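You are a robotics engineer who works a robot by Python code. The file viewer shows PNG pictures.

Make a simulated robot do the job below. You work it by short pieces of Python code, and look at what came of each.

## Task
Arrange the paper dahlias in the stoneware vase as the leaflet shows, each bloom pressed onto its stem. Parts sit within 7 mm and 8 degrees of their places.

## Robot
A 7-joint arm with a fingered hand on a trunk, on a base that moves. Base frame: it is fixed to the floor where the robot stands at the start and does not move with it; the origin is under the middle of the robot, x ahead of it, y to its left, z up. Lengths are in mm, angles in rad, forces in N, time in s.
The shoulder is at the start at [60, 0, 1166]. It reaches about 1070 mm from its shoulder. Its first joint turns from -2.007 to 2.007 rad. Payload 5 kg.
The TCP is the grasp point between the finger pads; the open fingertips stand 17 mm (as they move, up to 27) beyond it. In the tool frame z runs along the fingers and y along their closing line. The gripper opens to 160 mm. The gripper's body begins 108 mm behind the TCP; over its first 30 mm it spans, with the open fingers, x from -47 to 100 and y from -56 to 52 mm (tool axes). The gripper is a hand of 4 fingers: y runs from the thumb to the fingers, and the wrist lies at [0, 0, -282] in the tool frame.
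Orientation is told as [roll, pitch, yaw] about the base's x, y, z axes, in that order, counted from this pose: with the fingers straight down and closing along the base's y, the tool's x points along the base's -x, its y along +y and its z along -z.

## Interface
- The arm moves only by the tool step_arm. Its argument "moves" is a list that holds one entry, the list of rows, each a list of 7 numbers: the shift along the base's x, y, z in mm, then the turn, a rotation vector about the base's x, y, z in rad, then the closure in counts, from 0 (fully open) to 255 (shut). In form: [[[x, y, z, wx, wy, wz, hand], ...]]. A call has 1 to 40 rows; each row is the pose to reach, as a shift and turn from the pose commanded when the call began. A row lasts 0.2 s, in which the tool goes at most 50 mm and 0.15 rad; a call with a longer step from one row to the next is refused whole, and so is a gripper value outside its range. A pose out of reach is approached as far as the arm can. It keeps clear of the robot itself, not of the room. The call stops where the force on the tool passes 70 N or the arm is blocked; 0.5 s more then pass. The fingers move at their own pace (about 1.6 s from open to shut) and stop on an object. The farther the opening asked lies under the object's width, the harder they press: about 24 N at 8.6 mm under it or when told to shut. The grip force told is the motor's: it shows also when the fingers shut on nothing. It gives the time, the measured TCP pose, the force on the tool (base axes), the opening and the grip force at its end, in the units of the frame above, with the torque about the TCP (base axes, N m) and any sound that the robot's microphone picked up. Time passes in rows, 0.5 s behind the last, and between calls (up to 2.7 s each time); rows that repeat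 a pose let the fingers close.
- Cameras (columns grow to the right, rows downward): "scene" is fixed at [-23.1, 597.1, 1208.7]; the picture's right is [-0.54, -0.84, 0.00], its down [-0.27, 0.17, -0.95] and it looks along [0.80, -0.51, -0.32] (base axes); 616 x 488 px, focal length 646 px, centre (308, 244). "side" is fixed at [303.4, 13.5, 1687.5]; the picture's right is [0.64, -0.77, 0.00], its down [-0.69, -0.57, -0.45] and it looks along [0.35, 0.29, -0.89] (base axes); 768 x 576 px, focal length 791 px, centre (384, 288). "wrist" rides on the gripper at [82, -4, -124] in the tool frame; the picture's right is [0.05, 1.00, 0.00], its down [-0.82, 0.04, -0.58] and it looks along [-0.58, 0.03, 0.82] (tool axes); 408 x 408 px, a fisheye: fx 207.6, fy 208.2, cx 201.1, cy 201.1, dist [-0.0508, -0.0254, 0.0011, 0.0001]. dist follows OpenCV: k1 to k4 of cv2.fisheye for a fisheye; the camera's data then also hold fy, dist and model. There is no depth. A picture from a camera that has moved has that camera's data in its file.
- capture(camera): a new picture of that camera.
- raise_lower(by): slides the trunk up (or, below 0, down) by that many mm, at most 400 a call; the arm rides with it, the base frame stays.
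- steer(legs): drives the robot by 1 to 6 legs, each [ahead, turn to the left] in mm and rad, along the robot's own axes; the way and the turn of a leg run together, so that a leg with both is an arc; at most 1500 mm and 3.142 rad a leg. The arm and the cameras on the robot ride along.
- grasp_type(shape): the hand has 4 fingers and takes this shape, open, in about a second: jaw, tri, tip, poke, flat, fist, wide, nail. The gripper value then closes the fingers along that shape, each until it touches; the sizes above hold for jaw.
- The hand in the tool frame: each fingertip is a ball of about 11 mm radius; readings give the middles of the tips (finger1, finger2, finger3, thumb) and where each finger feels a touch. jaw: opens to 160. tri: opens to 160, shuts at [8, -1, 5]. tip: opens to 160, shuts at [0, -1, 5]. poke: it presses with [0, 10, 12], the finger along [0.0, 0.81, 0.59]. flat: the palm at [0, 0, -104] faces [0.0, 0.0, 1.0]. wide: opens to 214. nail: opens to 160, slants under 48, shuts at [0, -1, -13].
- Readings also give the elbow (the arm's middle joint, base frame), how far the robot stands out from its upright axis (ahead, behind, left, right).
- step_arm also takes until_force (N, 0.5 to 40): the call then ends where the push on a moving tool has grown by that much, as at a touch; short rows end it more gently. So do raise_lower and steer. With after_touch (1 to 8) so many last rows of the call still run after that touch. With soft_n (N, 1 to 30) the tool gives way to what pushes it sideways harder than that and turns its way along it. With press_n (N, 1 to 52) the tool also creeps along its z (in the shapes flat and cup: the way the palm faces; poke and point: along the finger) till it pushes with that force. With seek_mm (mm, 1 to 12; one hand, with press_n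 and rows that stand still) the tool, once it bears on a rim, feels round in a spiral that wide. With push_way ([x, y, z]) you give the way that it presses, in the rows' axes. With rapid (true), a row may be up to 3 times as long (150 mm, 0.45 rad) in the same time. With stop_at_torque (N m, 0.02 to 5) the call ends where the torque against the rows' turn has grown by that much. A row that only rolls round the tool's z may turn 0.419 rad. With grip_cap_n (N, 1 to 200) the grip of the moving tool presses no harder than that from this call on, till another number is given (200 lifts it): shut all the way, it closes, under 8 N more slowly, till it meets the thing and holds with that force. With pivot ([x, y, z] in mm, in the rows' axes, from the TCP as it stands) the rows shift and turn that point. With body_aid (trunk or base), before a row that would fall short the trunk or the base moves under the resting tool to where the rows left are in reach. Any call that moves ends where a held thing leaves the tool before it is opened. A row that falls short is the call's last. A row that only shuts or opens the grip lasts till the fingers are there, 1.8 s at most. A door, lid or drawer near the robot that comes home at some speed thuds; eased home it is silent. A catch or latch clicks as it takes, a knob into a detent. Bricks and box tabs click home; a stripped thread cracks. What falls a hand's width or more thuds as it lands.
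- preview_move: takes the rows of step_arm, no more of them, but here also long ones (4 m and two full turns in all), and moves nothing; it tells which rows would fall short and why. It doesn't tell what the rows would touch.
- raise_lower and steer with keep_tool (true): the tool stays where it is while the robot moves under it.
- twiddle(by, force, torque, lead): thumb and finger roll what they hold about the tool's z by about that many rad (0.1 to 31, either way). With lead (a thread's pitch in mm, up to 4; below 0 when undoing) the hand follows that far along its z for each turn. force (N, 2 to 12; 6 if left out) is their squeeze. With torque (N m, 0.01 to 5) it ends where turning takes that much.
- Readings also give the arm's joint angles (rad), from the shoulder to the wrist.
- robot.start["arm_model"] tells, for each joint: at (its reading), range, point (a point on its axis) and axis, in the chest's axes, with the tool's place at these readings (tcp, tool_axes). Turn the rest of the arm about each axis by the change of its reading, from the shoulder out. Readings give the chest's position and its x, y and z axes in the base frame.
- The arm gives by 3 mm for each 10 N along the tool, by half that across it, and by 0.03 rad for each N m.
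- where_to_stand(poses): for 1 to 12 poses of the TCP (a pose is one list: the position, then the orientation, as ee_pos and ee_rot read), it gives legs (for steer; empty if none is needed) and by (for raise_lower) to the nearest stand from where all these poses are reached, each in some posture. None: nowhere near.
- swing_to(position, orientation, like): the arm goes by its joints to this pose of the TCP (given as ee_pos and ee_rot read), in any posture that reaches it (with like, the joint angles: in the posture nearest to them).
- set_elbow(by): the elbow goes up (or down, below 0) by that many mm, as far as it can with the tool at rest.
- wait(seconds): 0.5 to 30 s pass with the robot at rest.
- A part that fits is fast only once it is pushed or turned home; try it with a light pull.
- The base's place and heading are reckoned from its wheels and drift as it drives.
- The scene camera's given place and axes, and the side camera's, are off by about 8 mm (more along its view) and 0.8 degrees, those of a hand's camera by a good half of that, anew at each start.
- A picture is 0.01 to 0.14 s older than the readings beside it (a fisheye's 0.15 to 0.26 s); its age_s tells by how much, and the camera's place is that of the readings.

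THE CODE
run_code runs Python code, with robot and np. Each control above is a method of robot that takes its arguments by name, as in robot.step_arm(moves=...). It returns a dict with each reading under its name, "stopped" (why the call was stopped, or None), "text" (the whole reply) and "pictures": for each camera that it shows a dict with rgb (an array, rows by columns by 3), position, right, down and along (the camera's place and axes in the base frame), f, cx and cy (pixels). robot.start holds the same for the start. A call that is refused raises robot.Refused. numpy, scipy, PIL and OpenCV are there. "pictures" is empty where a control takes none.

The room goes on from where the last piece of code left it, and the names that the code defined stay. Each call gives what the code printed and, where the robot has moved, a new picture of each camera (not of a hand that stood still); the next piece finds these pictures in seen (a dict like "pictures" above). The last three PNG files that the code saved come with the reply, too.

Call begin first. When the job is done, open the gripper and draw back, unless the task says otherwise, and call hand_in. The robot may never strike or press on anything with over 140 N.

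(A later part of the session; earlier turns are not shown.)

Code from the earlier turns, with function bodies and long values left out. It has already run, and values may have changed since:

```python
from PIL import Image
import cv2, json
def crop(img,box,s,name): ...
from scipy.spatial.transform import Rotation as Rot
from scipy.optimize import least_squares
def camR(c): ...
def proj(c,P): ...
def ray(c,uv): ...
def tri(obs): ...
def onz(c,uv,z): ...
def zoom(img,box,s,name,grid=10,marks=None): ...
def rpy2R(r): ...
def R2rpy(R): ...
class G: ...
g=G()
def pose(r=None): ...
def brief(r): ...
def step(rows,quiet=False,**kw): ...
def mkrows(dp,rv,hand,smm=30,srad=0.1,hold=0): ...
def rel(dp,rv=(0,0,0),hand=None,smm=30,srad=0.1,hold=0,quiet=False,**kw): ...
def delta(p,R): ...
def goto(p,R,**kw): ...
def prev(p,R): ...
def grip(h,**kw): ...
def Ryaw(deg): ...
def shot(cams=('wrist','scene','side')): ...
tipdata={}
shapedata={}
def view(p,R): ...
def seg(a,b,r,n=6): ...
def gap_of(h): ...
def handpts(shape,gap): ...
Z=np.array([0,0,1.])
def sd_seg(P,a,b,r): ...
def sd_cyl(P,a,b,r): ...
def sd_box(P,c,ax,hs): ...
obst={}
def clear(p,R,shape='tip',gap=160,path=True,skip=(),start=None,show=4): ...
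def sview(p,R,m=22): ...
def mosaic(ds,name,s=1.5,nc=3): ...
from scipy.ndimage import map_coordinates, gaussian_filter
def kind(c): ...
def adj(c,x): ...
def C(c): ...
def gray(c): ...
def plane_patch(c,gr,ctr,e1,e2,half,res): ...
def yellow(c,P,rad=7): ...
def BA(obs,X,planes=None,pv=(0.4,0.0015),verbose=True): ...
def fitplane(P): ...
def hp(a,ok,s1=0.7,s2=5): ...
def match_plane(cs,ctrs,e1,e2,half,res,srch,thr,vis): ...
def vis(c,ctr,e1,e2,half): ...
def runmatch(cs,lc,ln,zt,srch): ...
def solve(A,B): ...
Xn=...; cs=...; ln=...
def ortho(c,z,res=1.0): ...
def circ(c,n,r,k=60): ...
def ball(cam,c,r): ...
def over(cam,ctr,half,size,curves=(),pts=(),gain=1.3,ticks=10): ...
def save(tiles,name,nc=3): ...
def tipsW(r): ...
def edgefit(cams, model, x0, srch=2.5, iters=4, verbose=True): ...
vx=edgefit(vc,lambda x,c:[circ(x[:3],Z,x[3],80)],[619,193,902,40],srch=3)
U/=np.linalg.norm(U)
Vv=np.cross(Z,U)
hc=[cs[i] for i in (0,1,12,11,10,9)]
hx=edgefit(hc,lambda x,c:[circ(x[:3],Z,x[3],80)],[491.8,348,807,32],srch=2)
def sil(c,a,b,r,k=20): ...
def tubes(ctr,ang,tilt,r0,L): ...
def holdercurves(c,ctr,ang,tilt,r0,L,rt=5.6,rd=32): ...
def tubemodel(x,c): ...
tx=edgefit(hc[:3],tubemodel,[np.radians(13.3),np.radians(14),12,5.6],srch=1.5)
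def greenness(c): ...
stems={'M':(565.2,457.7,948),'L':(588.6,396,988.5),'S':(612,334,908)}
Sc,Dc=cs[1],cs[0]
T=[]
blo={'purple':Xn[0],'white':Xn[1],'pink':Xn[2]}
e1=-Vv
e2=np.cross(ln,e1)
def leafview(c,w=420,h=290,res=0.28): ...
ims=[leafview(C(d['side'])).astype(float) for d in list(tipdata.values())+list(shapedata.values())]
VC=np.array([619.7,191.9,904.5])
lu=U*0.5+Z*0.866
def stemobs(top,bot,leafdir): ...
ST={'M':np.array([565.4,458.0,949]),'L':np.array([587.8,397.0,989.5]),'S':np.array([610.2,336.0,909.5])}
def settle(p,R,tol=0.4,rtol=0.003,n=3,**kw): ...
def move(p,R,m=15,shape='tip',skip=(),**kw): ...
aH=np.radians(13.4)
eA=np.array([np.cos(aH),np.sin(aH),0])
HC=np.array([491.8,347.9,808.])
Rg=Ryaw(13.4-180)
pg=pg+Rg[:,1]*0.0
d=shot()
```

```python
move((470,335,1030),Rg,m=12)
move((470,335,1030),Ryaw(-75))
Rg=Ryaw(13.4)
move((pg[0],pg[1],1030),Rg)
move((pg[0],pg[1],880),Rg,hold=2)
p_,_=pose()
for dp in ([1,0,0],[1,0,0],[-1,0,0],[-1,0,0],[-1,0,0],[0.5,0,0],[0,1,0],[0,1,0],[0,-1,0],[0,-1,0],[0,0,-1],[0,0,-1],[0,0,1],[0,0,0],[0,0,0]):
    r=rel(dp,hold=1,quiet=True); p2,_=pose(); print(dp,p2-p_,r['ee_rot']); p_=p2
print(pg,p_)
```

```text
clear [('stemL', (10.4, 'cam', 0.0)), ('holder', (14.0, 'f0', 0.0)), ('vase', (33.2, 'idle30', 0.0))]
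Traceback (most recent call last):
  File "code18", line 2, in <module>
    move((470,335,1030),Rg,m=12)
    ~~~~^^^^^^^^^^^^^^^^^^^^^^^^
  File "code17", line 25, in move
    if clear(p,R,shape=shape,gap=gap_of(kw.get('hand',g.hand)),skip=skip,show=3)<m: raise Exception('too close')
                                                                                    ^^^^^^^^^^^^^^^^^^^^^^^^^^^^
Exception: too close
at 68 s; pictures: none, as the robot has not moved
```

```python
move((470,335,890),Rg,m=10)
move((470,335,1030),Rg,m=10)
move((470,335,1030),Ryaw(-75))
Rg=Ryaw(13.4)
move((pg[0],pg[1],1030),Rg)
move((pg[0],pg[1],880),Rg,hold=2)
p_,_=pose()
for dp in ([1,0,0],[1,0,0],[-1,0,0],[-1,0,0],[-1,0,0],[0.5,0,0],[0,1,0],[0,1,0],[0,-1,0],[0,-1,0],[0,0,-1],[0,0,-1],[0,0,1],[0,0,0],[0,0,0]):
    r=rel(dp,hold=1,quiet=True); p2,_=pose(); print(dp,p2-p_,r['ee_rot']); p_=p2
print(pg,p_)
```

```text
clear [('stemL', (10.4, 'cam', 0.0)), ('holder', (14.0, 'f0', 0.0)), ('vase', (33.2, 'idle30', 0.0))]
t 68.9 pos [469.3, 336.7, 890.9] rot [0.0, 0.004, -2.91] F [-0.8, 0.3, 0.7] T [0.01, 0.02, -0.01] gap 66.3 gf 0.1 stop None
clear [('stemL', (35.9, 'cam', 0.0)), ('holder', (37.2, 'thumb', 0.0)), ('vase', (43.8, 'idle30', 0.0))]
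t 70.3 pos [468.3, 334.3, 1029.5] rot [-0.001, 0.003, -2.91] F [-0.4, 0.1, -0.4] T [-0.05, 0.02, 0.02] gap 66.3 gf 0.0 stop None
clear [('stemL', (35.2, 'idle30', 0.96)), ('stemM', (93.5, 'idle30', 1.0)), ('stemS', (113.6, 'idle30', 0.67))]
t 74.1 pos [471.2, 335.2, 1029.8] rot [0.006, -0.009, -1.3] F [-0.5, -0.4, -0.1] T [-0.02, 0.02, 0.01] gap 66.3 gf 0.2 stop None
clear [('stemL', (33.4, 'idle-30', 0.33)), ('stemM', (77.3, 'idle-30', 0.62)), ('stemS', (114.1, 'idle-30', 0.0))]
t 77.7 pos [483.4, 345.5, 1031.0] rot [-0.003, 0.002, 0.234] F [-0.1, -0.4, -0.2] T [0.0, -0.02, 0.02] gap 66.3 gf 0.1 stop None
clear [('holder', (25.2, 'f0', 1.0)), ('stemM', (39.4, 'idle-30', 1.0)), ('stemL', (52.0, 'idle-30', 1.0))]
t 79.6 pos [482.0, 345.3, 881.0] rot [-0.004, 0.002, 0.232] F [0.2, 1.1, -0.1] T [-0.05, 0.04, 0.0] gap 66.3 gf 0.1 stop None
[1, 0, 0] [ 0.5  0.  -0.2] [-0.003, 0.002, 0.232]
[1, 0, 0] [ 1.9  0.2 -1.5] [-0.003, 0.002, 0.232]
[-1, 0, 0] [-1.6  1.4  1.1] [-0.003, 0.002, 0.232]
[-1, 0, 0] [-0.5 -1.6  0.9] [-0.003, 0.002, 0.232]
[-1, 0, 0] [-1.7 -0.5 -2. ] [-0.003, 0.002, 0.232]
[0.5, 0, 0] [0.1 0.2 0. ] [-0.003, 0.002, 0.232]
[0, 1, 0] [1.  0.8 1.2] [-0.003, 0.002, 0.232]
[0, 1, 0] [0.5 1.8 0.3] [-0.003, 0.002, 0.232]
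[0, -1, 0] [-0.8 -1.3 -1.5] [-0.003, 0.002, 0.232]
[0, -1, 0] [ 0.5 -0.8  0.9] [-0.003, 0.002, 0.232]
[0, 0, -1] [-0.1 -1.3 -1.4] [-0.003, 0.002, 0.232]
[0, 0, -1] [-0.1  0.6 -2.2] [-0.003, 0.002, 0.232]
[0, 0, 1] [0.7 0.  1.8] [-0.003, 0.002, 0.232]
[0, 0, 0] [0. 0. 0.] [-0.003, 0.002, 0.232]
[0, 0, 0] [0. 0. 0.] [-0.003, 0.002, 0.232]
[482.75 345.74 808.  ] [482.4 344.8 878.4]
at 87 s; pictures: scene, wrist, side
```

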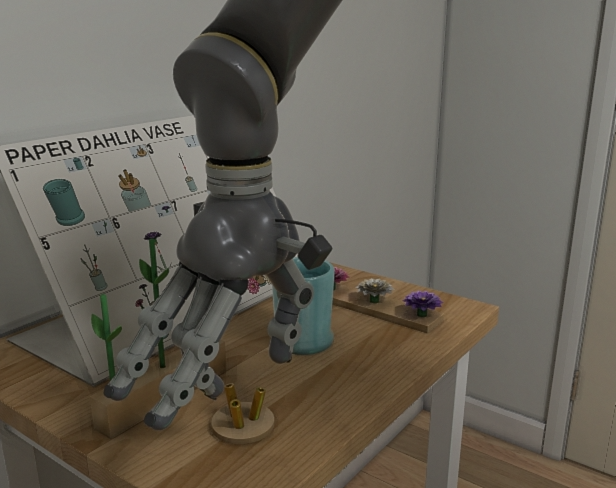

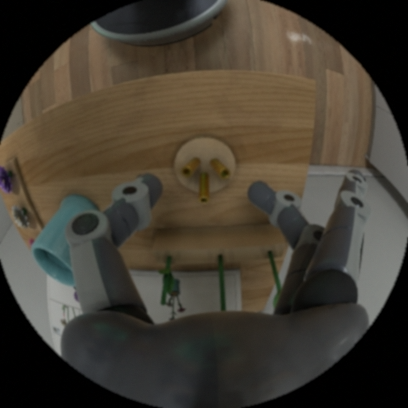

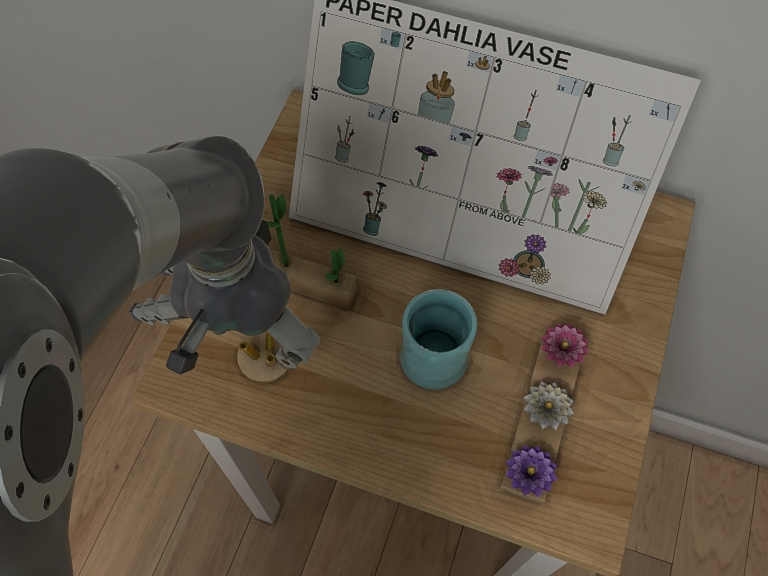

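```python
def shift_lk(a,b,box):
    x0,y0,x1,y1=box
    A=gaussian_filter(a.astype(float).mean(2),0.8);B=gaussian_filter(b.astype(float).mean(2),0.8)
    Y,X=np.mgrid[y0:y1,x0:x1]; t=A[y0:y1,x0:x1]
    f=lambda s:((map_coordinates(B,[Y+s[1],X+s[0]],order=3)*(1+s[2]*.01)+s[3])-t).ravel()
    return least_squares(f,[0.01,0.01,0.01,0.01],loss='soft_l1',f_scale=3,diff_step=None,x_scale=1).x[:2]
d0=shot(); p0_,_=pose(); cum=np.zeros(3)
c=C(d0['scene']); Pb=p0_+Z*190; Jm=np.stack([proj(c,Pb+e)-proj(c,Pb) for e in np.eye(3)],1); uv=np.round(proj(c,Pb)).astype(int)
c2=C(d0['side']); Pb2=p0_+Z*130+Rg[:,0]*85; Jm2=np.stack([proj(c2,Pb2+e)-proj(c2,Pb2) for e in np.eye(3)],1); uv2=np.round(proj(c2,Pb2)).astype(int)
for dp in ([0.5,0,0],[0,0.5,0],[0,0,0.5],[-0.5,0,0],[0,-0.5,0],[0,0,-0.5],[0.1,0,0],[-0.1,0,0]):
    r=rel(dp,hold=1,quiet=True); cum+=dp; d1=shot(); p2,_=pose()
    print(cum,'read',p2-p0_,'scene',shift_lk(d0['scene']['rgb'],d1['scene']['rgb'],(uv[0]-22,uv[1]-25,uv[0]+22,uv[1]+25)),'exp',Jm@cum,'side',shift_lk(d0['side']['rgb'],d1['side']['rgb'],(uv2[0]-8,uv2[1]-8,uv2[0]+8,uv2[1]+8)),'exp',Jm2@cum, d1['wrist']['position']-d0['wrist']['position'])
```

```text
[0.5 0.  0. ] read [0. 0. 0.] scene [ 0.03 -0.01] exp [-0.25 -0.11] side [0.05 0.01] exp [ 0.4  -0.39] [-0.1  0.   0. ]
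[0.5 0.5 0. ] read [-0.5  1.   0. ] scene [-0.18 -0.99] exp [-0.74 -0.04] side [-0.37 -0.48] exp [ 0.01 -0.71] [-0.1  0.6  1.6]
[0.5 0.5 0.5] read [-0.5  1.1  0. ] scene [-0.22 -0.99] exp [-0.77 -0.57] side [-0.35 -0.54] exp [-0.11 -0.92] [-0.1  0.7  1.6]
[0.  0.5 0.5] read [-1.1  1.   1.3] scene [-0.62 -1.65] exp [-0.51 -0.47] side [-1.92 -0.71] exp [-0.5  -0.53] [-1.1  0.9  2.4]
[0.  0.  0.5] read [-1.   0.6  0.9] scene [-0.23 -1.38] exp [-0.02 -0.54] side [-1.09 -0.36] exp [-0.12 -0.21] [-0.9  0.5  2. ]
[0. 0. 0.] read [-0.7  0.5  0.5] scene [-0.27  0.01] exp [0. 0.] side [-0.88 -0.03] exp [0. 0.] [-0.1  0.8 -0.2]
[0.1 0.  0. ] read [0.  0.5 0.4] scene [-0.54 -1.29] exp [-0.05 -0.02] side [-0.2  -0.98] exp [ 0.08 -0.08] [1.  2.  2.1]
[0. 0. 0.] read [0.  0.5 0.4] scene [-0.48 -1.32] exp [0. 0.] side [-0.26 -0.92] exp [0. 0.] [0.9 2.1 2.1]
at 92 s; pictures: scene, wrist, side
```

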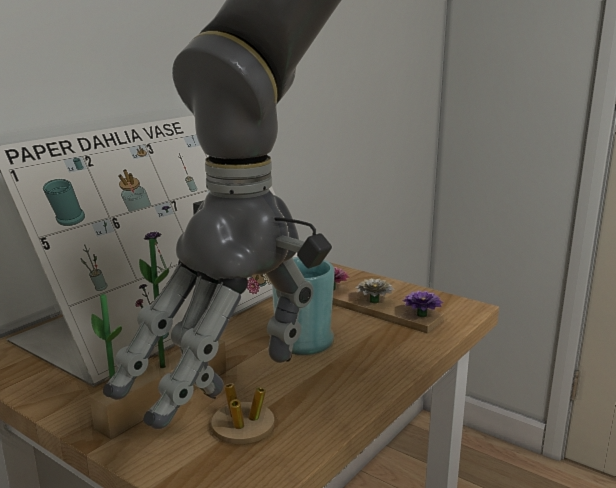

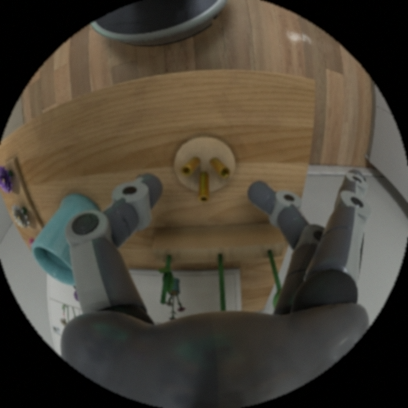

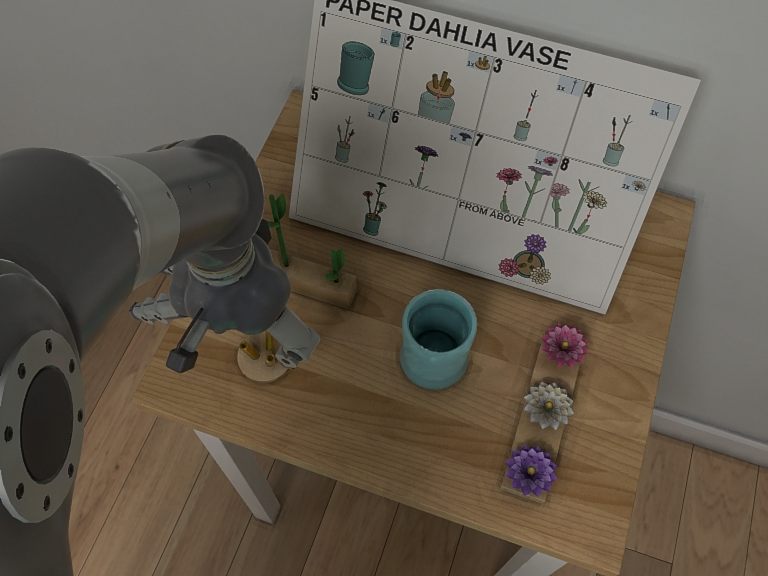

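```python
g.cp,g.cR=pose()
def step(rows,quiet=False,sync=0.25,**kw):
    r=robot.step_arm(moves=[[list(map(float,x)) for x in rows]],**kw); g.last=r; g.hand=rows[-1][6]
    p,R=pose(r); l=np.array(rows[-1],float)
    dR=Rot.from_rotvec(l[3:6]).as_matrix(); pv=np.array(kw.get('pivot',(0,0,0)),float)
    cp=g.cp+l[:3]+pv-dR@pv; cR=dR@g.cR
    if r['stopped'] or np.linalg.norm(cp-p)>4 or any(k in kw for k in('press_n','soft_n','seek_mm')): g.cp,g.cR=p,R
    else:
        k=sync if np.abs(l[:6]).max()>0 else 0
        g.cp=cp+k*(p-cp); g.cR=Rot.from_rotvec(k*Rot.from_matrix(R@cR.T).as_rotvec()).as_matrix()@cR
    if not quiet: brief(r)
    return r
def delta(p,R): return np.asarray(p,float)-g.cp,Rot.from_matrix(R@g.cR.T).as_rotvec()
def look():
    g.last=robot.wait(seconds=0.6); return shot()
goto((pg[0],pg[1],862),Rg,hand=165,hold=1)
print(clear((pg[0],pg[1],836),Rg,gap=58,skip=('holder',)))
goto((pg[0],pg[1],836),Rg,smm=6,hold=2)
d=look()
save([over(C(d[k]),HC+Z*25,60,450,holdercurves(C(d[k]),HC,*tx[:3],33.7,tx[3],hx[3])+[ball(C(d[k]),t,11) for t in tipsW(g.last)]) for k in ('wrist','scene','side')],'a.png')
print(pg,g.cp,g.last['fingertips'])
```

```text
t 92.5 pos [481.8, 345.0, 860.8] rot [0.001, -0.004, 0.23] F [-0.3, 0.5, -0.5] T [-0.05, 0.0, -0.01] gap 54.2 gf 0.0 stop None
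clear [('table', (18.5, 'f0', 1.0)), ('stemM', (39.8, 'idle-30', 0.12)), ('stemL', (40.0, 'body', 1.0)), ('rack', (45.9, 'idle-30', 1.0))]
18.5
t 94.0 pos [480.0, 345.0, 836.0] rot [0.001, -0.004, 0.23] F [0.0, -0.6, 0.3] T [0.0, -0.01, -0.02] gap 55.5 gf 0.0 stop None
[482.75 345.74 808.  ] [482.06 345.56 836.  ] [[30.3, 124.6, -15.4], [-0.4, 38.9, 5.7], [-30.7, 124.1, -14.2], [-0.1, -41.5, 4.2]]
at 95 s; pictures: scene, wrist, side, a.png
```

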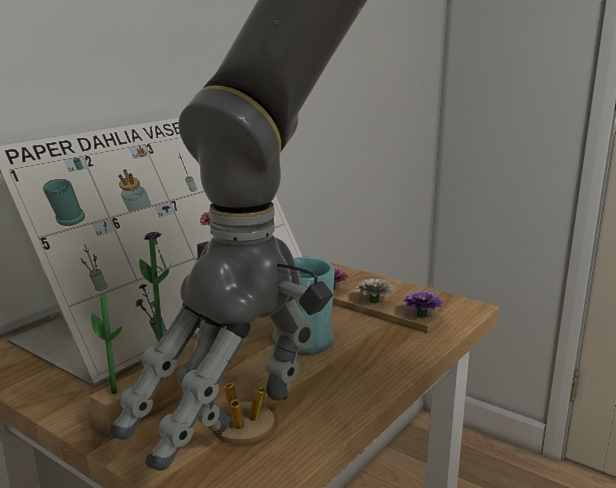

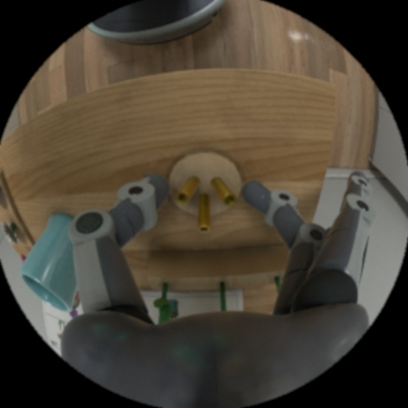

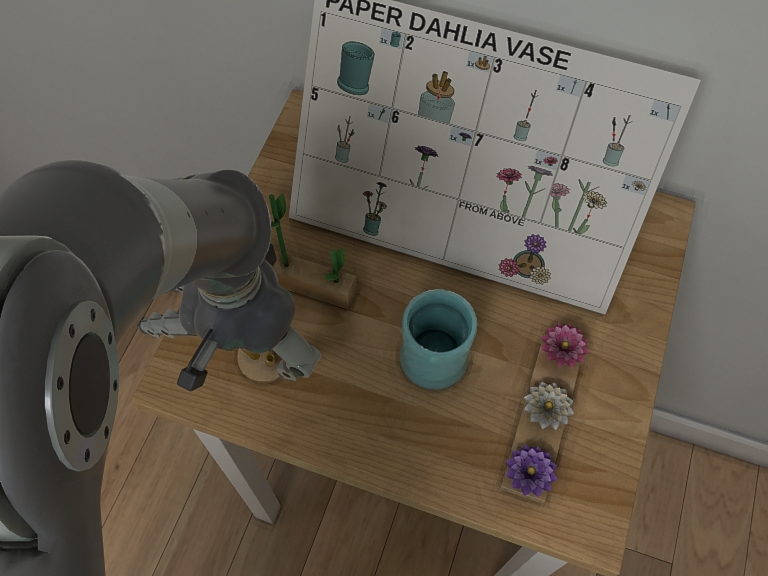

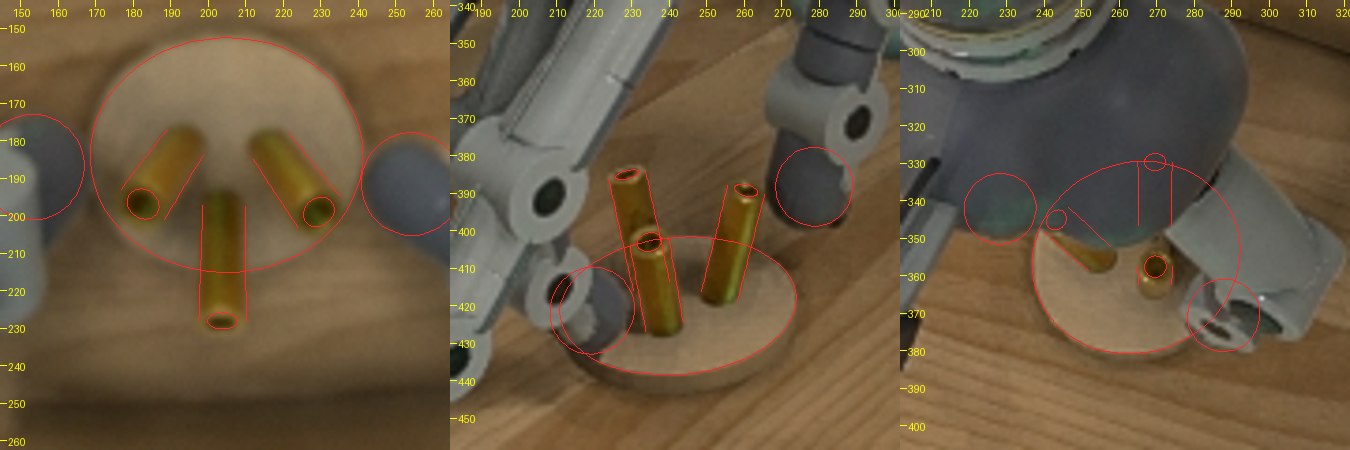

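```python
def nudge(p,R=None,tol=0.7,n=6,gain=0.7,w=(1,1,1)):
    for i in range(n):
        pm,Rm=pose(); e=(np.array(p)-pm)
        rv=Rot.from_matrix(R@Rm.T).as_rotvec() if R is not None else np.zeros(3)
        if np.linalg.norm(e*np.array(w))<tol and np.linalg.norm(rv)<0.006: break
        r=rel(e*gain,rv*gain if np.linalg.norm(rv)>=0.006 else np.zeros(3),hold=1,quiet=True)
        print('  nudge',e,'->',np.array(p)-pose()[0])
    brief(g.last)
nudge((pg[0],pg[1],836),Rg,w=(1,0.5,0.5))
r=step([[0,0,0,0,0,0,178]]*2)
r=step([[0,0,0,0,0,0,255]]*4,grip_cap_n=9); print(r['text'])
d=look()
save([over(C(d[k]),HC+Z*25,60,450,holdercurves(C(d[k]),HC,*tx[:3],33.7,tx[3],hx[3])+[ball(C(d[k]),t,11) for t in tipsW(g.last)]) for k in ('wrist','scene','side')],'a.png')
```

```text
nudge [ 2.75  0.74 -0.1 ] -> [-1.55  0.14  0.3 ]
  nudge [-1.55  0.14  0.3 ] -> [-1.25 -0.06 -0.7 ]
  nudge [-1.25 -0.06 -0.7 ] -> [0.25 0.04 0.6 ]
  nudge [0.25 0.04 0.6 ] -> [ 0.45 -1.46 -0.8 ]
  nudge [ 0.45 -1.46 -0.8 ] -> [ 0.75 -0.16  1.3 ]
  nudge [ 0.75 -0.16  1.3 ] -> [ 0.05 -0.26  0.3 ]
t 97.9 pos [482.7, 346.0, 835.7] rot [-0.001, -0.008, 0.235] F [0.1, 0.4, 0.3] T [-0.02, 0.03, -0.01] gap 55.5 gf 0.1 stop None
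t 99.0 pos [482.6, 346.0, 835.7] rot [-0.001, -0.007, 0.235] F [0.4, -0.7, 0.4] T [0.0, 0.03, 0.01] gap 48.9 gf 0.0 stop None
t 100.9 pos [482.6, 346.0, 835.5] rot [-0.001, -0.007, 0.235] F [-0.3, 0.4, -0.6] T [0.0, 0.03, 0.0] gap 39.1 gf 9.2 stop None
time_s: 100.9
ee_pos: [482.6, 346.0, 835.5]
ee_rot: [-0.001, -0.007, 0.235]
force: [-0.3, 0.4, -0.6]
mean force: [-0.23, -0.12, -0.19]
torque: [0.0, 0.03, 0.0]
finger_gap: 39.1
grasp_force: 9.2
shape: tip
fingertips: [[30.8, 103.4, 1.7], [0.0, 28.5, 6.1], [-30.6, 101.8, 2.1], [0.8, -31.5, 3.3]]
touch: [-, [-1.2, 20.8, 3.9], -, [-0.2, -20.5, 0.9]]
joint angles: [-0.719, 0.749, -0.044, 1.803, -0.127, 0.679, -1.332]
elbow: [281.1, 192.4, 1423.7]
joints allow a turn about the tool's z of: [5.585, -2.269]
trunk travel left (down, up): [-775.0, 215.0]
robot x, y, heading: [2.4, 1.8, -0.001]
stands out: [544.0, 302.0, 468.0, 345.0]
chest position: [-0.7, 0.6, 1164.3]
chest axes: [[1.0, 0.0, -0.0001], [0.0, 1.0, -0.0002], [0.0001, 0.0002, 1.0]]
at 101 s; pictures: scene, wrist, side, a.png
```

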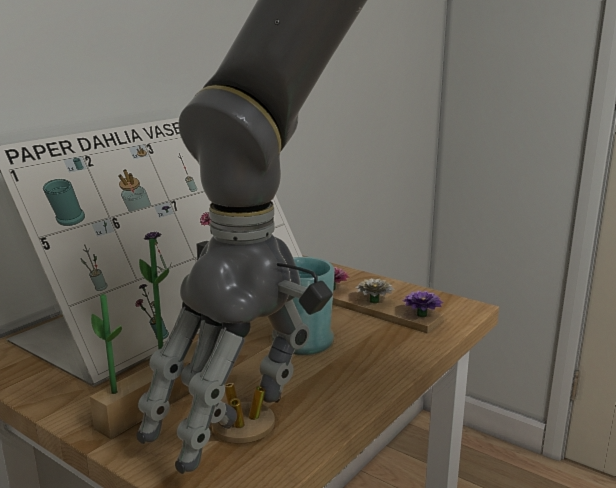

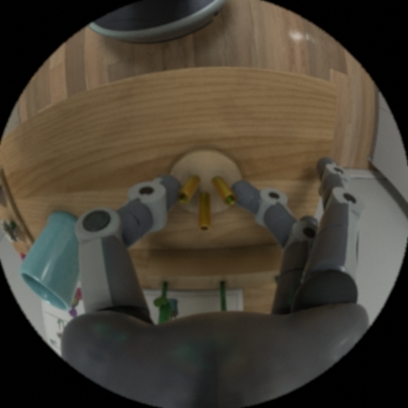

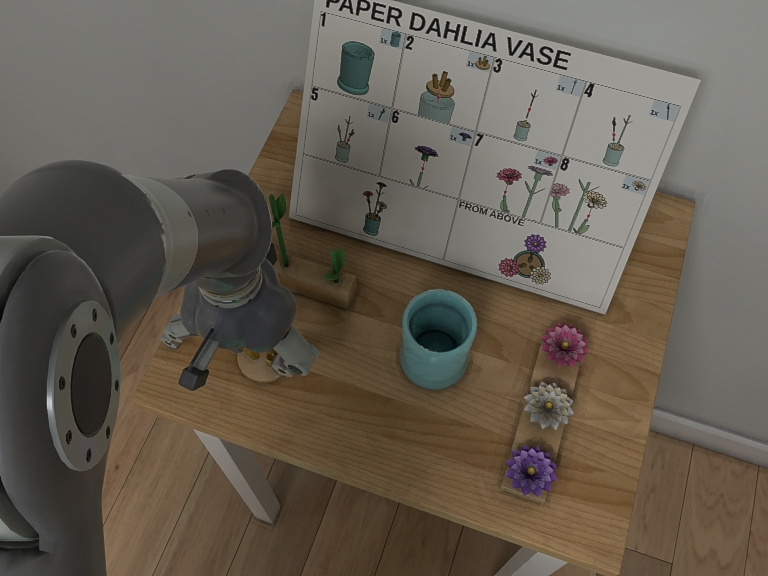

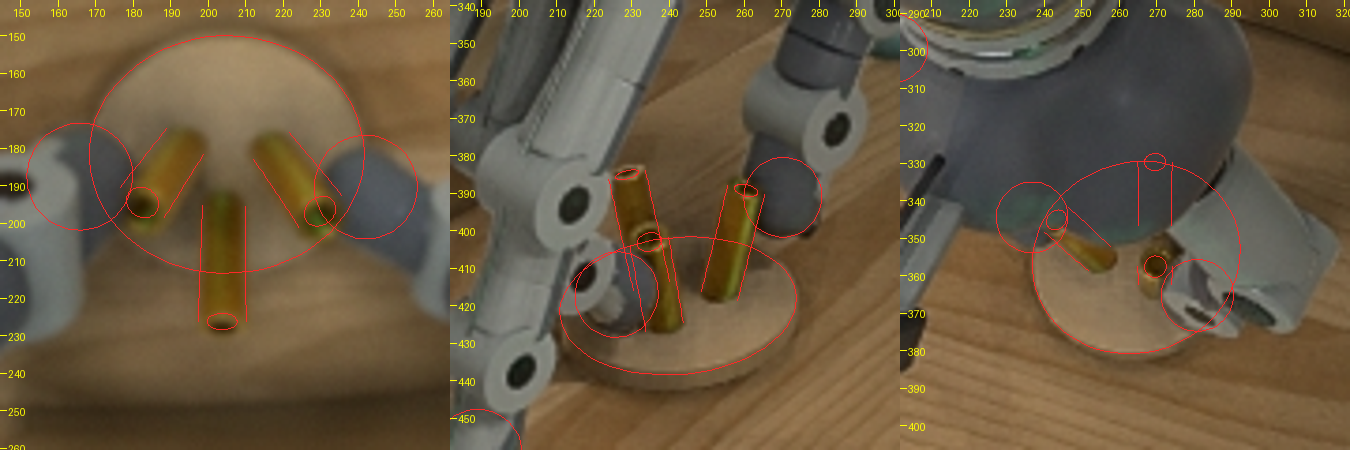

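```python
rel([0,0,24],smm=6)
rel([0,0,76],smm=15,hold=2)
d=look()
def holder_at(x):
    Rm=Rot.from_rotvec(x[3:6]).as_matrix(); c=np.array(x[:3])
    return c,Rm[:,2],[(c+Rm@b,c+Rm@t,Rm@n) for b,t,n in tubes([0,0,0],0,*tx[1:3],33.7)]
def hmodel(x,c,tops=False):
    ctr,n0,tb=holder_at(x); o=[circ(ctr,n0,33,80)]
    for b,t,n in tb:
        o+=sil(c,b+n*3,t-n*3,5.25,16)
        if tops: o+=[circ(t,n,3.3)]
    return o
p,R=pose()
cams=[C(d[k]) for k in ('wrist','scene','side')]
x0=[*(HC+p-np.array([482.6,346,835.5])),0,0,aH]
xh=edgefit(cams[:2],hmodel,x0,srch=2.5,iters=6); print(np.degrees(xh[3:]),'tool',R.T@(xh[:3]-p))
save([over(c,xh[:3]+Z*15,55,450,hmodel(xh,c,True)) for c in cams],'a.png')
```

```text
t 102.7 pos [485.0, 344.7, 860.7] rot [-0.001, -0.008, 0.235] F [0.6, -0.3, -0.4] T [0.0, 0.02, 0.02] gap 39.1 gf 9.3 stop None
t 104.4 pos [481.9, 344.8, 935.8] rot [-0.002, -0.005, 0.232] F [0.6, 0.3, -1.0] T [-0.01, 0.0, 0.01] gap 39.2 gf 8.8 stop None
fit [491.73 347.38 909.24  -0.01   0.06   0.24] mad 0.25 259
[-0.38  3.22 13.85] tool [-10.25   0.41  26.61]
at 105 s; pictures: scene, wrist, side, a.png
```

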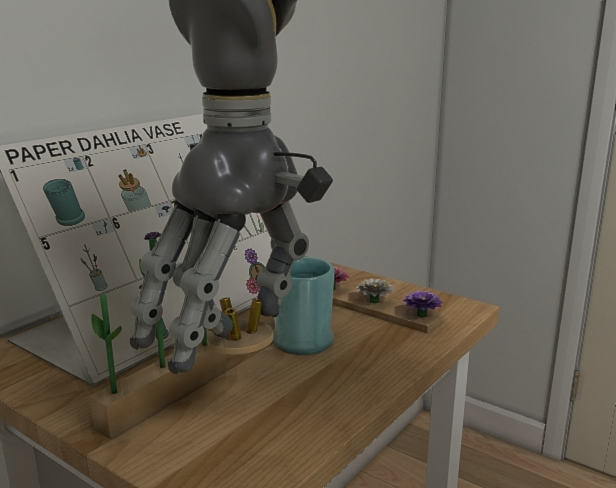

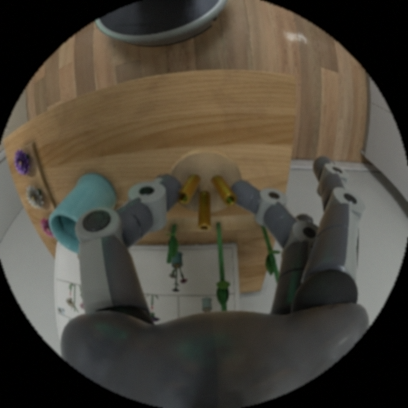

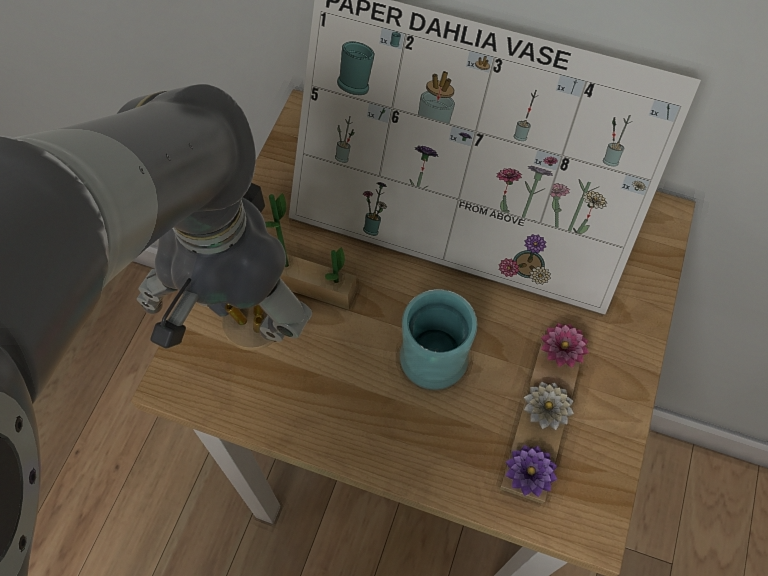

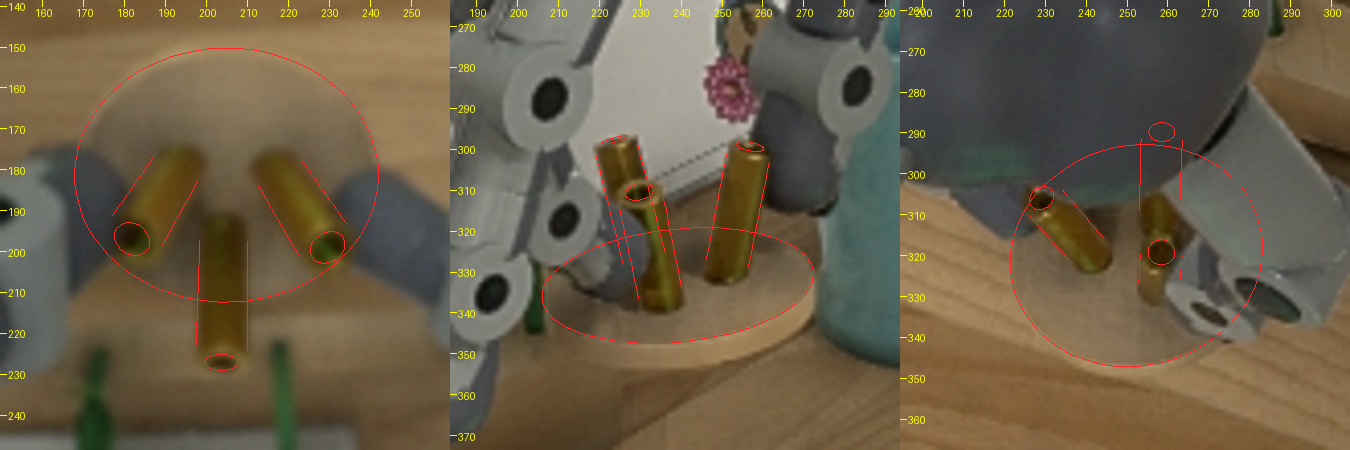

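```python
del obst['holder']
Rh_t=R.T@Rot.from_rotvec(xh[3:]).as_matrix(); ph_t=R.T@(xh[:3]-p)
aU=np.arctan2(U[1],U[0])
Rh_goal=Rot.from_rotvec([0,0,aU]).as_matrix()
Rt=Rh_goal@Rh_t.T
def tcp_for(c): return np.array(c)-Rt@ph_t
move((490,300,975),R,smm=20)
move(tcp_for([VC[0],VC[1],950]),Rt,smm=20)
move(tcp_for([VC[0],VC[1],920]),Rt,smm=10,hold=2,skip=('vase',))
d=look(); p,R=pose()
cams=[C(d[k]) for k in ('wrist','scene','side')]
xh=edgefit(cams,hmodel,[*(p+R@ph_t),*Rot.from_matrix(R@Rh_t).as_rotvec()],srch=2.5,iters=6); print(np.degrees(xh[3:]),'tool',R.T@(xh[:3]-p))
save([over(c,xh[:3]+Z*5,55,450,hmodel(xh,c,True)+[circ(vx[:3],Z,vx[3])]) for c in cams],'a.png')
```

```text
clear [('stemM', (46.4, 'idle-30', 0.0)), ('stemL', (62.5, 'idle-30', 1.0)), ('stemS', (102.0, 'thumb', 0.0))]
t 106.1 pos [490.9, 300.9, 975.4] rot [-0.002, -0.005, 0.232] F [-0.1, 0.4, -1.4] T [0.01, -0.03, -0.03] gap 39.2 gf 8.8 stop None
clear [('stemL', (25.7, 'idle-30', 0.42)), ('vase', (53.8, 'f0', 0.83)), ('stemS', (64.4, 'idle-30', 0.88))]
t 108.3 pos [609.5, 186.3, 977.1] rot [-0.005, -0.06, 0.335] F [0.2, 0.1, -0.2] T [-0.01, 0.01, -0.01] gap 39.2 gf 9.1 stop None
clear [('stemS', (42.2, 'idle-30', 1.0)), ('stemL', (61.1, 'idle-30', 1.0)), ('rack', (99.8, 'idle-30', 1.0))]
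t 109.6 pos [608.6, 187.6, 946.1] rot [-0.005, -0.061, 0.342] F [-1.5, 0.2, -0.9] T [0.01, 0.02, 0.01] gap 39.2 gf 8.7 stop None
fit [616.83 191.36 918.7   -0.01   0.03   0.35] mad 0.25 323
[-0.38  1.64 19.83] tool [-7.14  0.97 27.89]
at 110 s; pictures: scene, wrist, side, a.png
```

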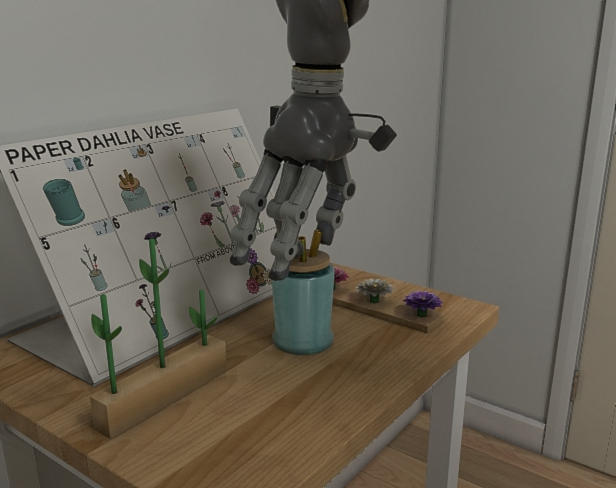

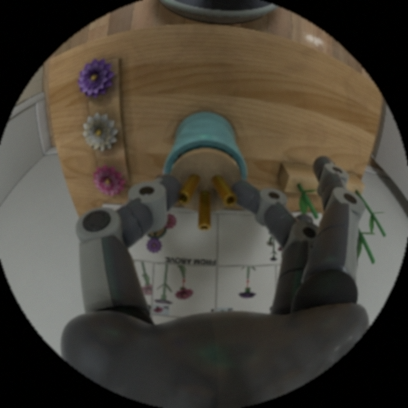

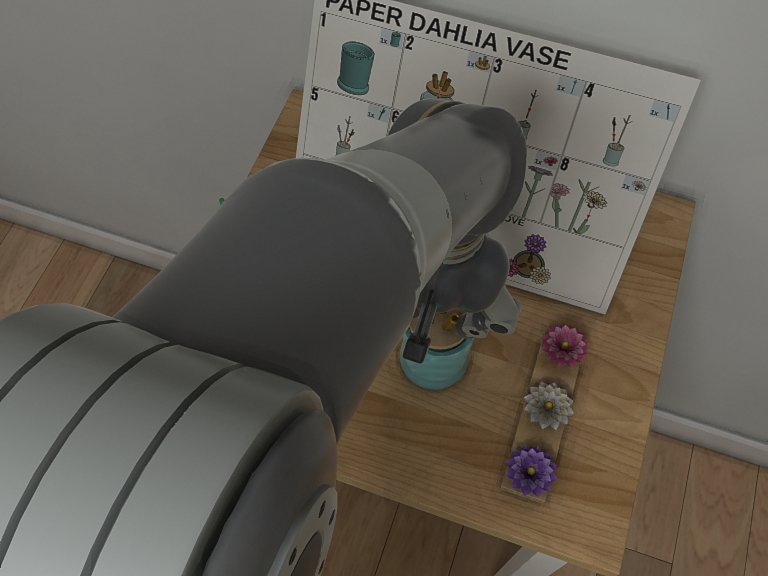

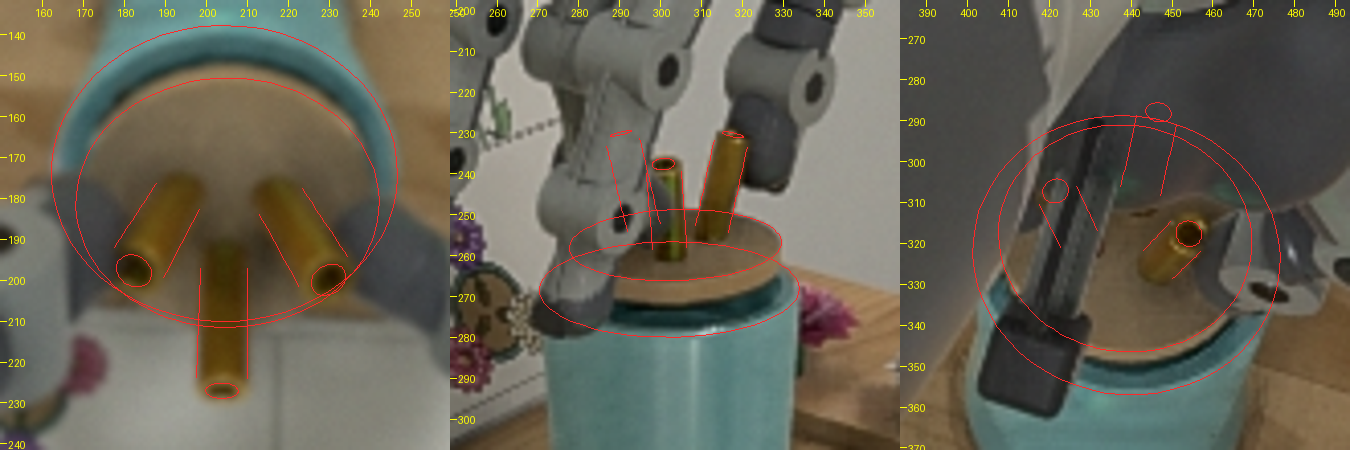

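```python
def hmodel2(x,c,tops=False):
    ctr,n0,tb=holder_at(x); o=hmodel(x,c,tops)
    B=circ(ctr-8*n0,n0,33,80); v=c['position']-ctr; v=v-(v@n0)*n0; v/=np.linalg.norm(v); w=np.cross(n0,v)
    t=np.linspace(-1.0,1.0,30)[:,None]; o.append(ctr-8*n0+33*(np.cos(t)*v+np.sin(t)*w))
    if kind(c)!='scene':
        t=np.linspace(1.2,2*np.pi-1.2,60)[:,None]; o[0]=ctr+33*(np.cos(t)*v+np.sin(t)*w)
    return o
Rh_t=R.T@Rot.from_rotvec(xh[3:]).as_matrix(); ph_t=R.T@(xh[:3]-p)
Rt=Rh_goal@Rh_t.T
goto(tcp_for([VC[0],VC[1],916]),Rt,smm=4,hold=2)
d=look(); p,R=pose()
cams=[C(d[k]) for k in ('wrist','scene','side')]
xh=edgefit(cams,hmodel2,[*(p+R@ph_t),*Rot.from_matrix(R@Rh_t).as_rotvec()],srch=2,iters=6); print(np.degrees(xh[3:]),'tool',R.T@(xh[:3]-p))
save([over(c,xh[:3]+Z*5,50,500,hmodel2(xh,c,True)+[circ(vx[:3],Z,vx[3])]) for c in cams],'a.png')
```

```text
t 110.8 pos [609.8, 187.5, 942.1] rot [-0.003, -0.093, 0.354] F [-0.2, 0.9, -0.5] T [-0.01, -0.02, 0.0] gap 39.2 gf 9.1 stop None
fit [620.43 191.14 915.37  -0.    -0.     0.36] mad 0.29 394
[-0.05 -0.02 20.65] tool [-8.85 -0.03 27.77]
at 111 s; pictures: scene, wrist, side, a.png
```

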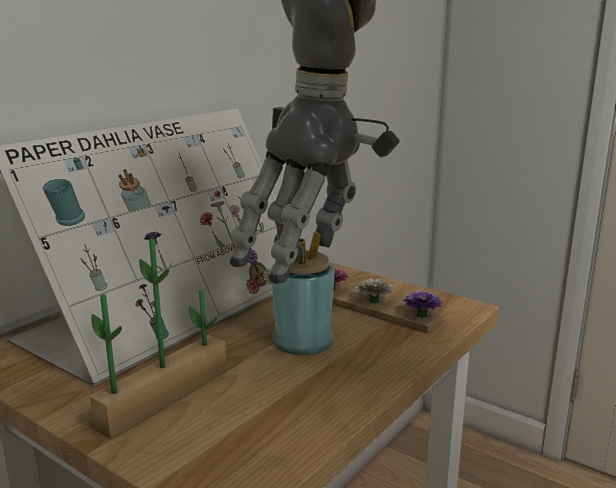

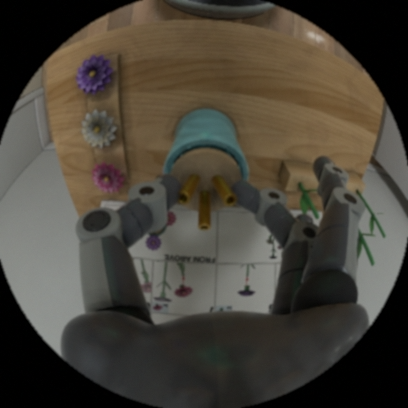

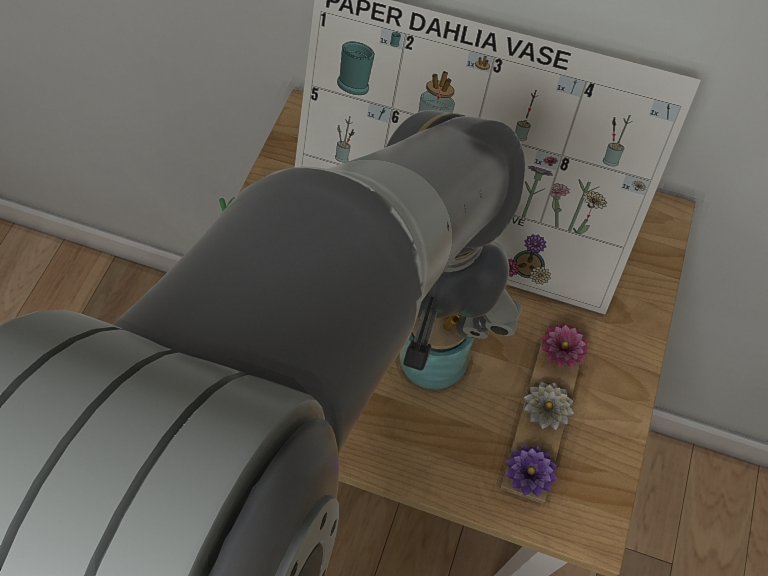

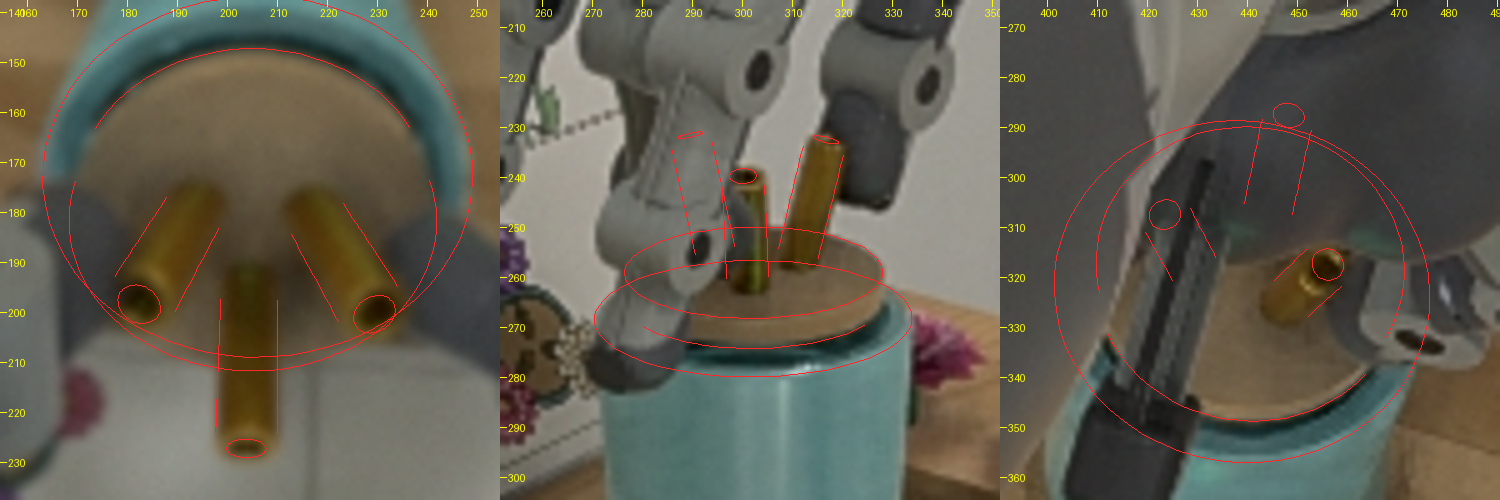

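```python
rows=[[-0.4,0.6,-1.0*i,0,0,0,255] for i in range(1,29)]
r=step(rows,until_force=3); print(r['text'])
d=look(); p,R=pose(); brief(g.last)
cams=[C(d[k]) for k in ('wrist','scene','side')]
save([over(c,VC+Z*5,50,500,[circ(vx[:3],Z,vx[3])]) for c in cams],'a.png')
```

```text
t 116.5 pos [609.2, 190.2, 922.4] rot [-0.005, -0.093, 0.354] F [-0.1, -0.7, 0.9] T [-0.07, 0.02, 0.02] gap 37.2 gf 8.8 stop stopped in row 23: the force on the tool changed by as much as was asked; the commanded pose now lies on the row's line, as far along as the tool got
time_s: 116.5
ee_pos: [609.2, 190.2, 922.4]
ee_rot: [-0.005, -0.093, 0.354]
force: [-0.1, -0.7, 0.9]
torque: [-0.07, 0.02, 0.02]
finger_gap: 37.2
grasp_force: 8.8
shape: tip
fingertips: [[29.6, 94.4, 3.9], [0.0, 28.5, 6.1], [-29.9, 95.0, 3.4], [0.8, -31.5, 3.3]]
touch: [-, [-1.0, 21.0, 5.8], -, [0.2, -22.8, 3.4]]
joint angles: [-0.389, 0.614, -0.072, 1.763, -0.143, 0.784, -1.84]
elbow: [296.0, 93.3, 1458.5]
joints allow a turn about the tool's z of: [6.283, -1.745]
trunk travel left (down, up): [-775.0, 215.0]
robot x, y, heading: [2.4, 1.8, -0.001]
stands out: [653.0, 302.0, 345.0, 345.0]
chest position: [0.7, -1.1, 1166.4]
chest axes: [[1.0, 0.0, 0.0], [0.0, 1.0, -0.0001], [0.0, 0.0001, 1.0]]
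stopped in row 23: the force on the tool changed by as much as was asked; the commanded pose now lies on the row's line, as far along as the tool got
t 117.1 pos [608.9, 189.7, 922.4] rot [-0.005, -0.093, 0.354] F [-0.2, 0.4, 1.0] T [0.01, 0.01, 0.0] gap 36.4 gf 8.9 stop None
at 117 s; pictures: scene, wrist, side, a.png
```

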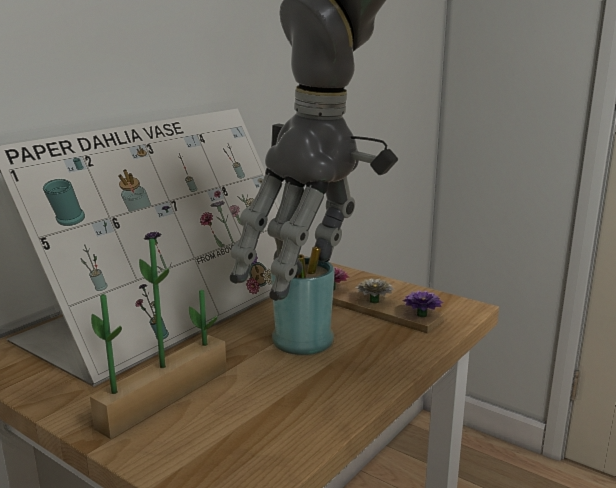

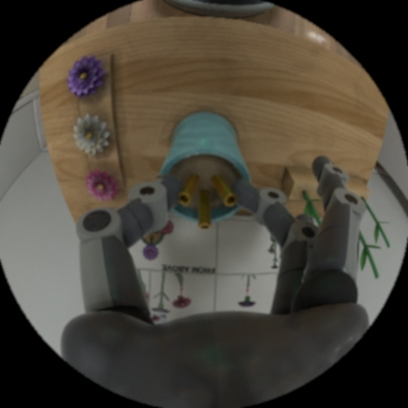

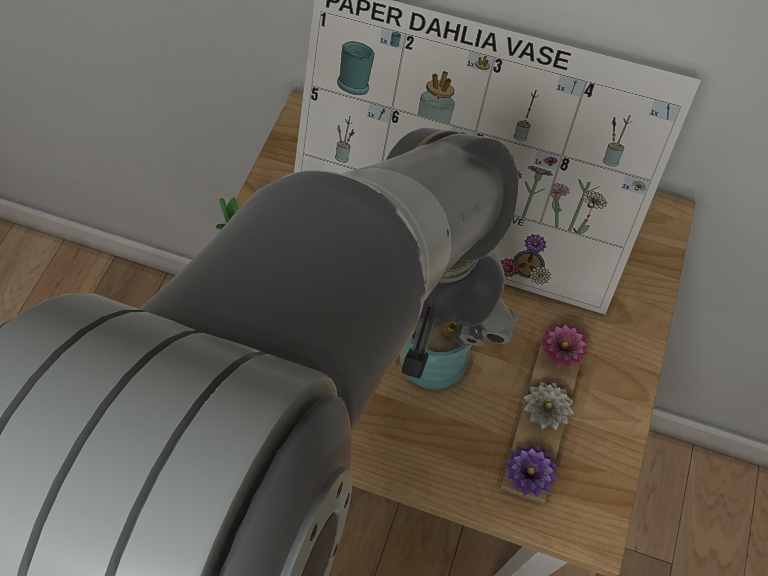

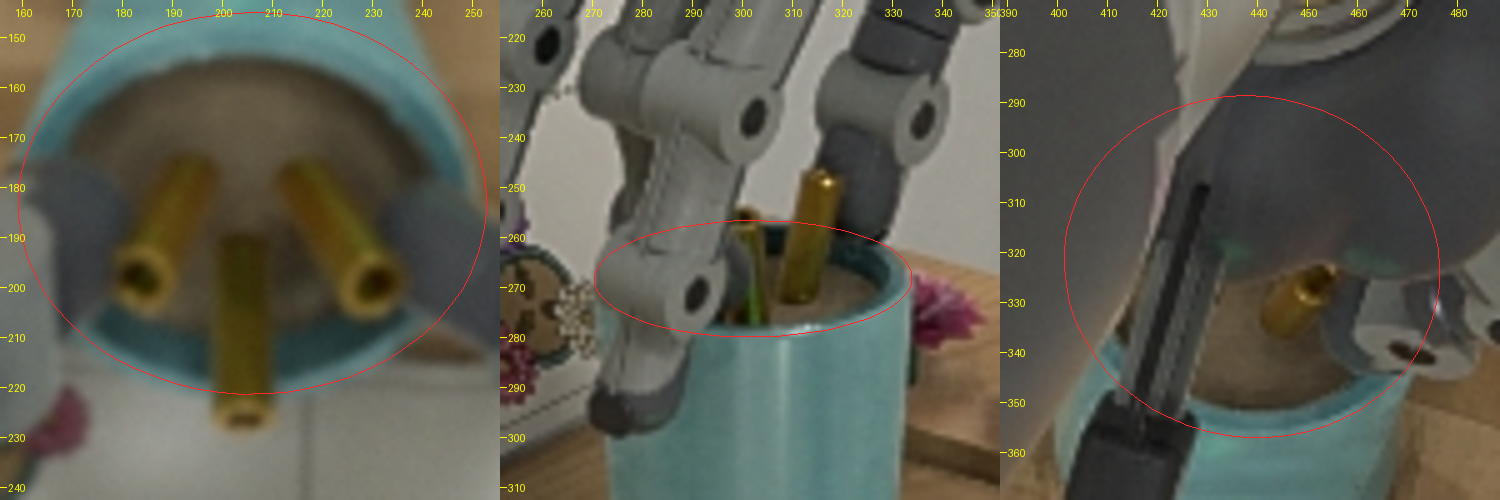

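```python
step([[0,0,0,0,0,0,165]]*4)
rel([0,0,45],smm=8,hold=1)
goto((600,186,975),Ryaw(20.1),hand=100,hold=1)
dA=look()
move((560,330,1040),Ryaw(20.1),hold=1)
dB=look()
cams=[C(dA['wrist']),C(dB['scene']),C(dB['side'])]
def hmodel3(x,c):
    ctr,n0,tb=holder_at(x); o=[]
    for b,t,n in tb:
        o+=sil(c,b+n*(4 if kind(c)!='scene' else 22),t-n*2,5.25,20)
    return o
xv=edgefit(cams,hmodel3,[VC[0],VC[1],897,0,0,aU],srch=2,iters=6); print(np.degrees(xv[3:]))
save([over(c,xv[:3]+Z*15,45,500,hmodel(xv,c,True)+[circ(vx[:3],Z,vx[3])]) for c in cams],'a.png')
```

```text
t 118.9 pos [608.9, 189.9, 922.3] rot [-0.003, -0.093, 0.354] F [0.1, -0.2, 0.3] T [-0.01, -0.03, 0.0] gap 58.2 gf 0.1 stop None
t 120.6 pos [610.9, 189.7, 968.7] rot [-0.003, -0.093, 0.354] F [-0.2, -0.8, 0.0] T [0.01, 0.03, 0.02] gap 58.4 gf 0.0 stop None
t 121.4 pos [601.7, 184.7, 976.4] rot [-0.003, 0.002, 0.347] F [0.7, -0.1, 0.0] T [0.01, 0.03, 0.0] gap 94.9 gf 0.1 stop None
clear [('stemL', (23.1, 'idle-30', 0.58)), ('vase', (57.3, 'f0', 0.0)), ('stemS', (68.6, 'idle-30', 0.0))]
t 123.8 pos [562.0, 329.8, 1041.4] rot [0.004, 0.005, 0.347] F [0.7, 0.7, 0.3] T [-0.01, -0.02, -0.01] gap 95.0 gf 0.0 stop None
fit [620.59 191.6  889.83   0.01   0.01   0.36] mad 0.13 303
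[ 0.77  0.58 20.91]
at 124 s; pictures: scene, wrist, side, a.png
```

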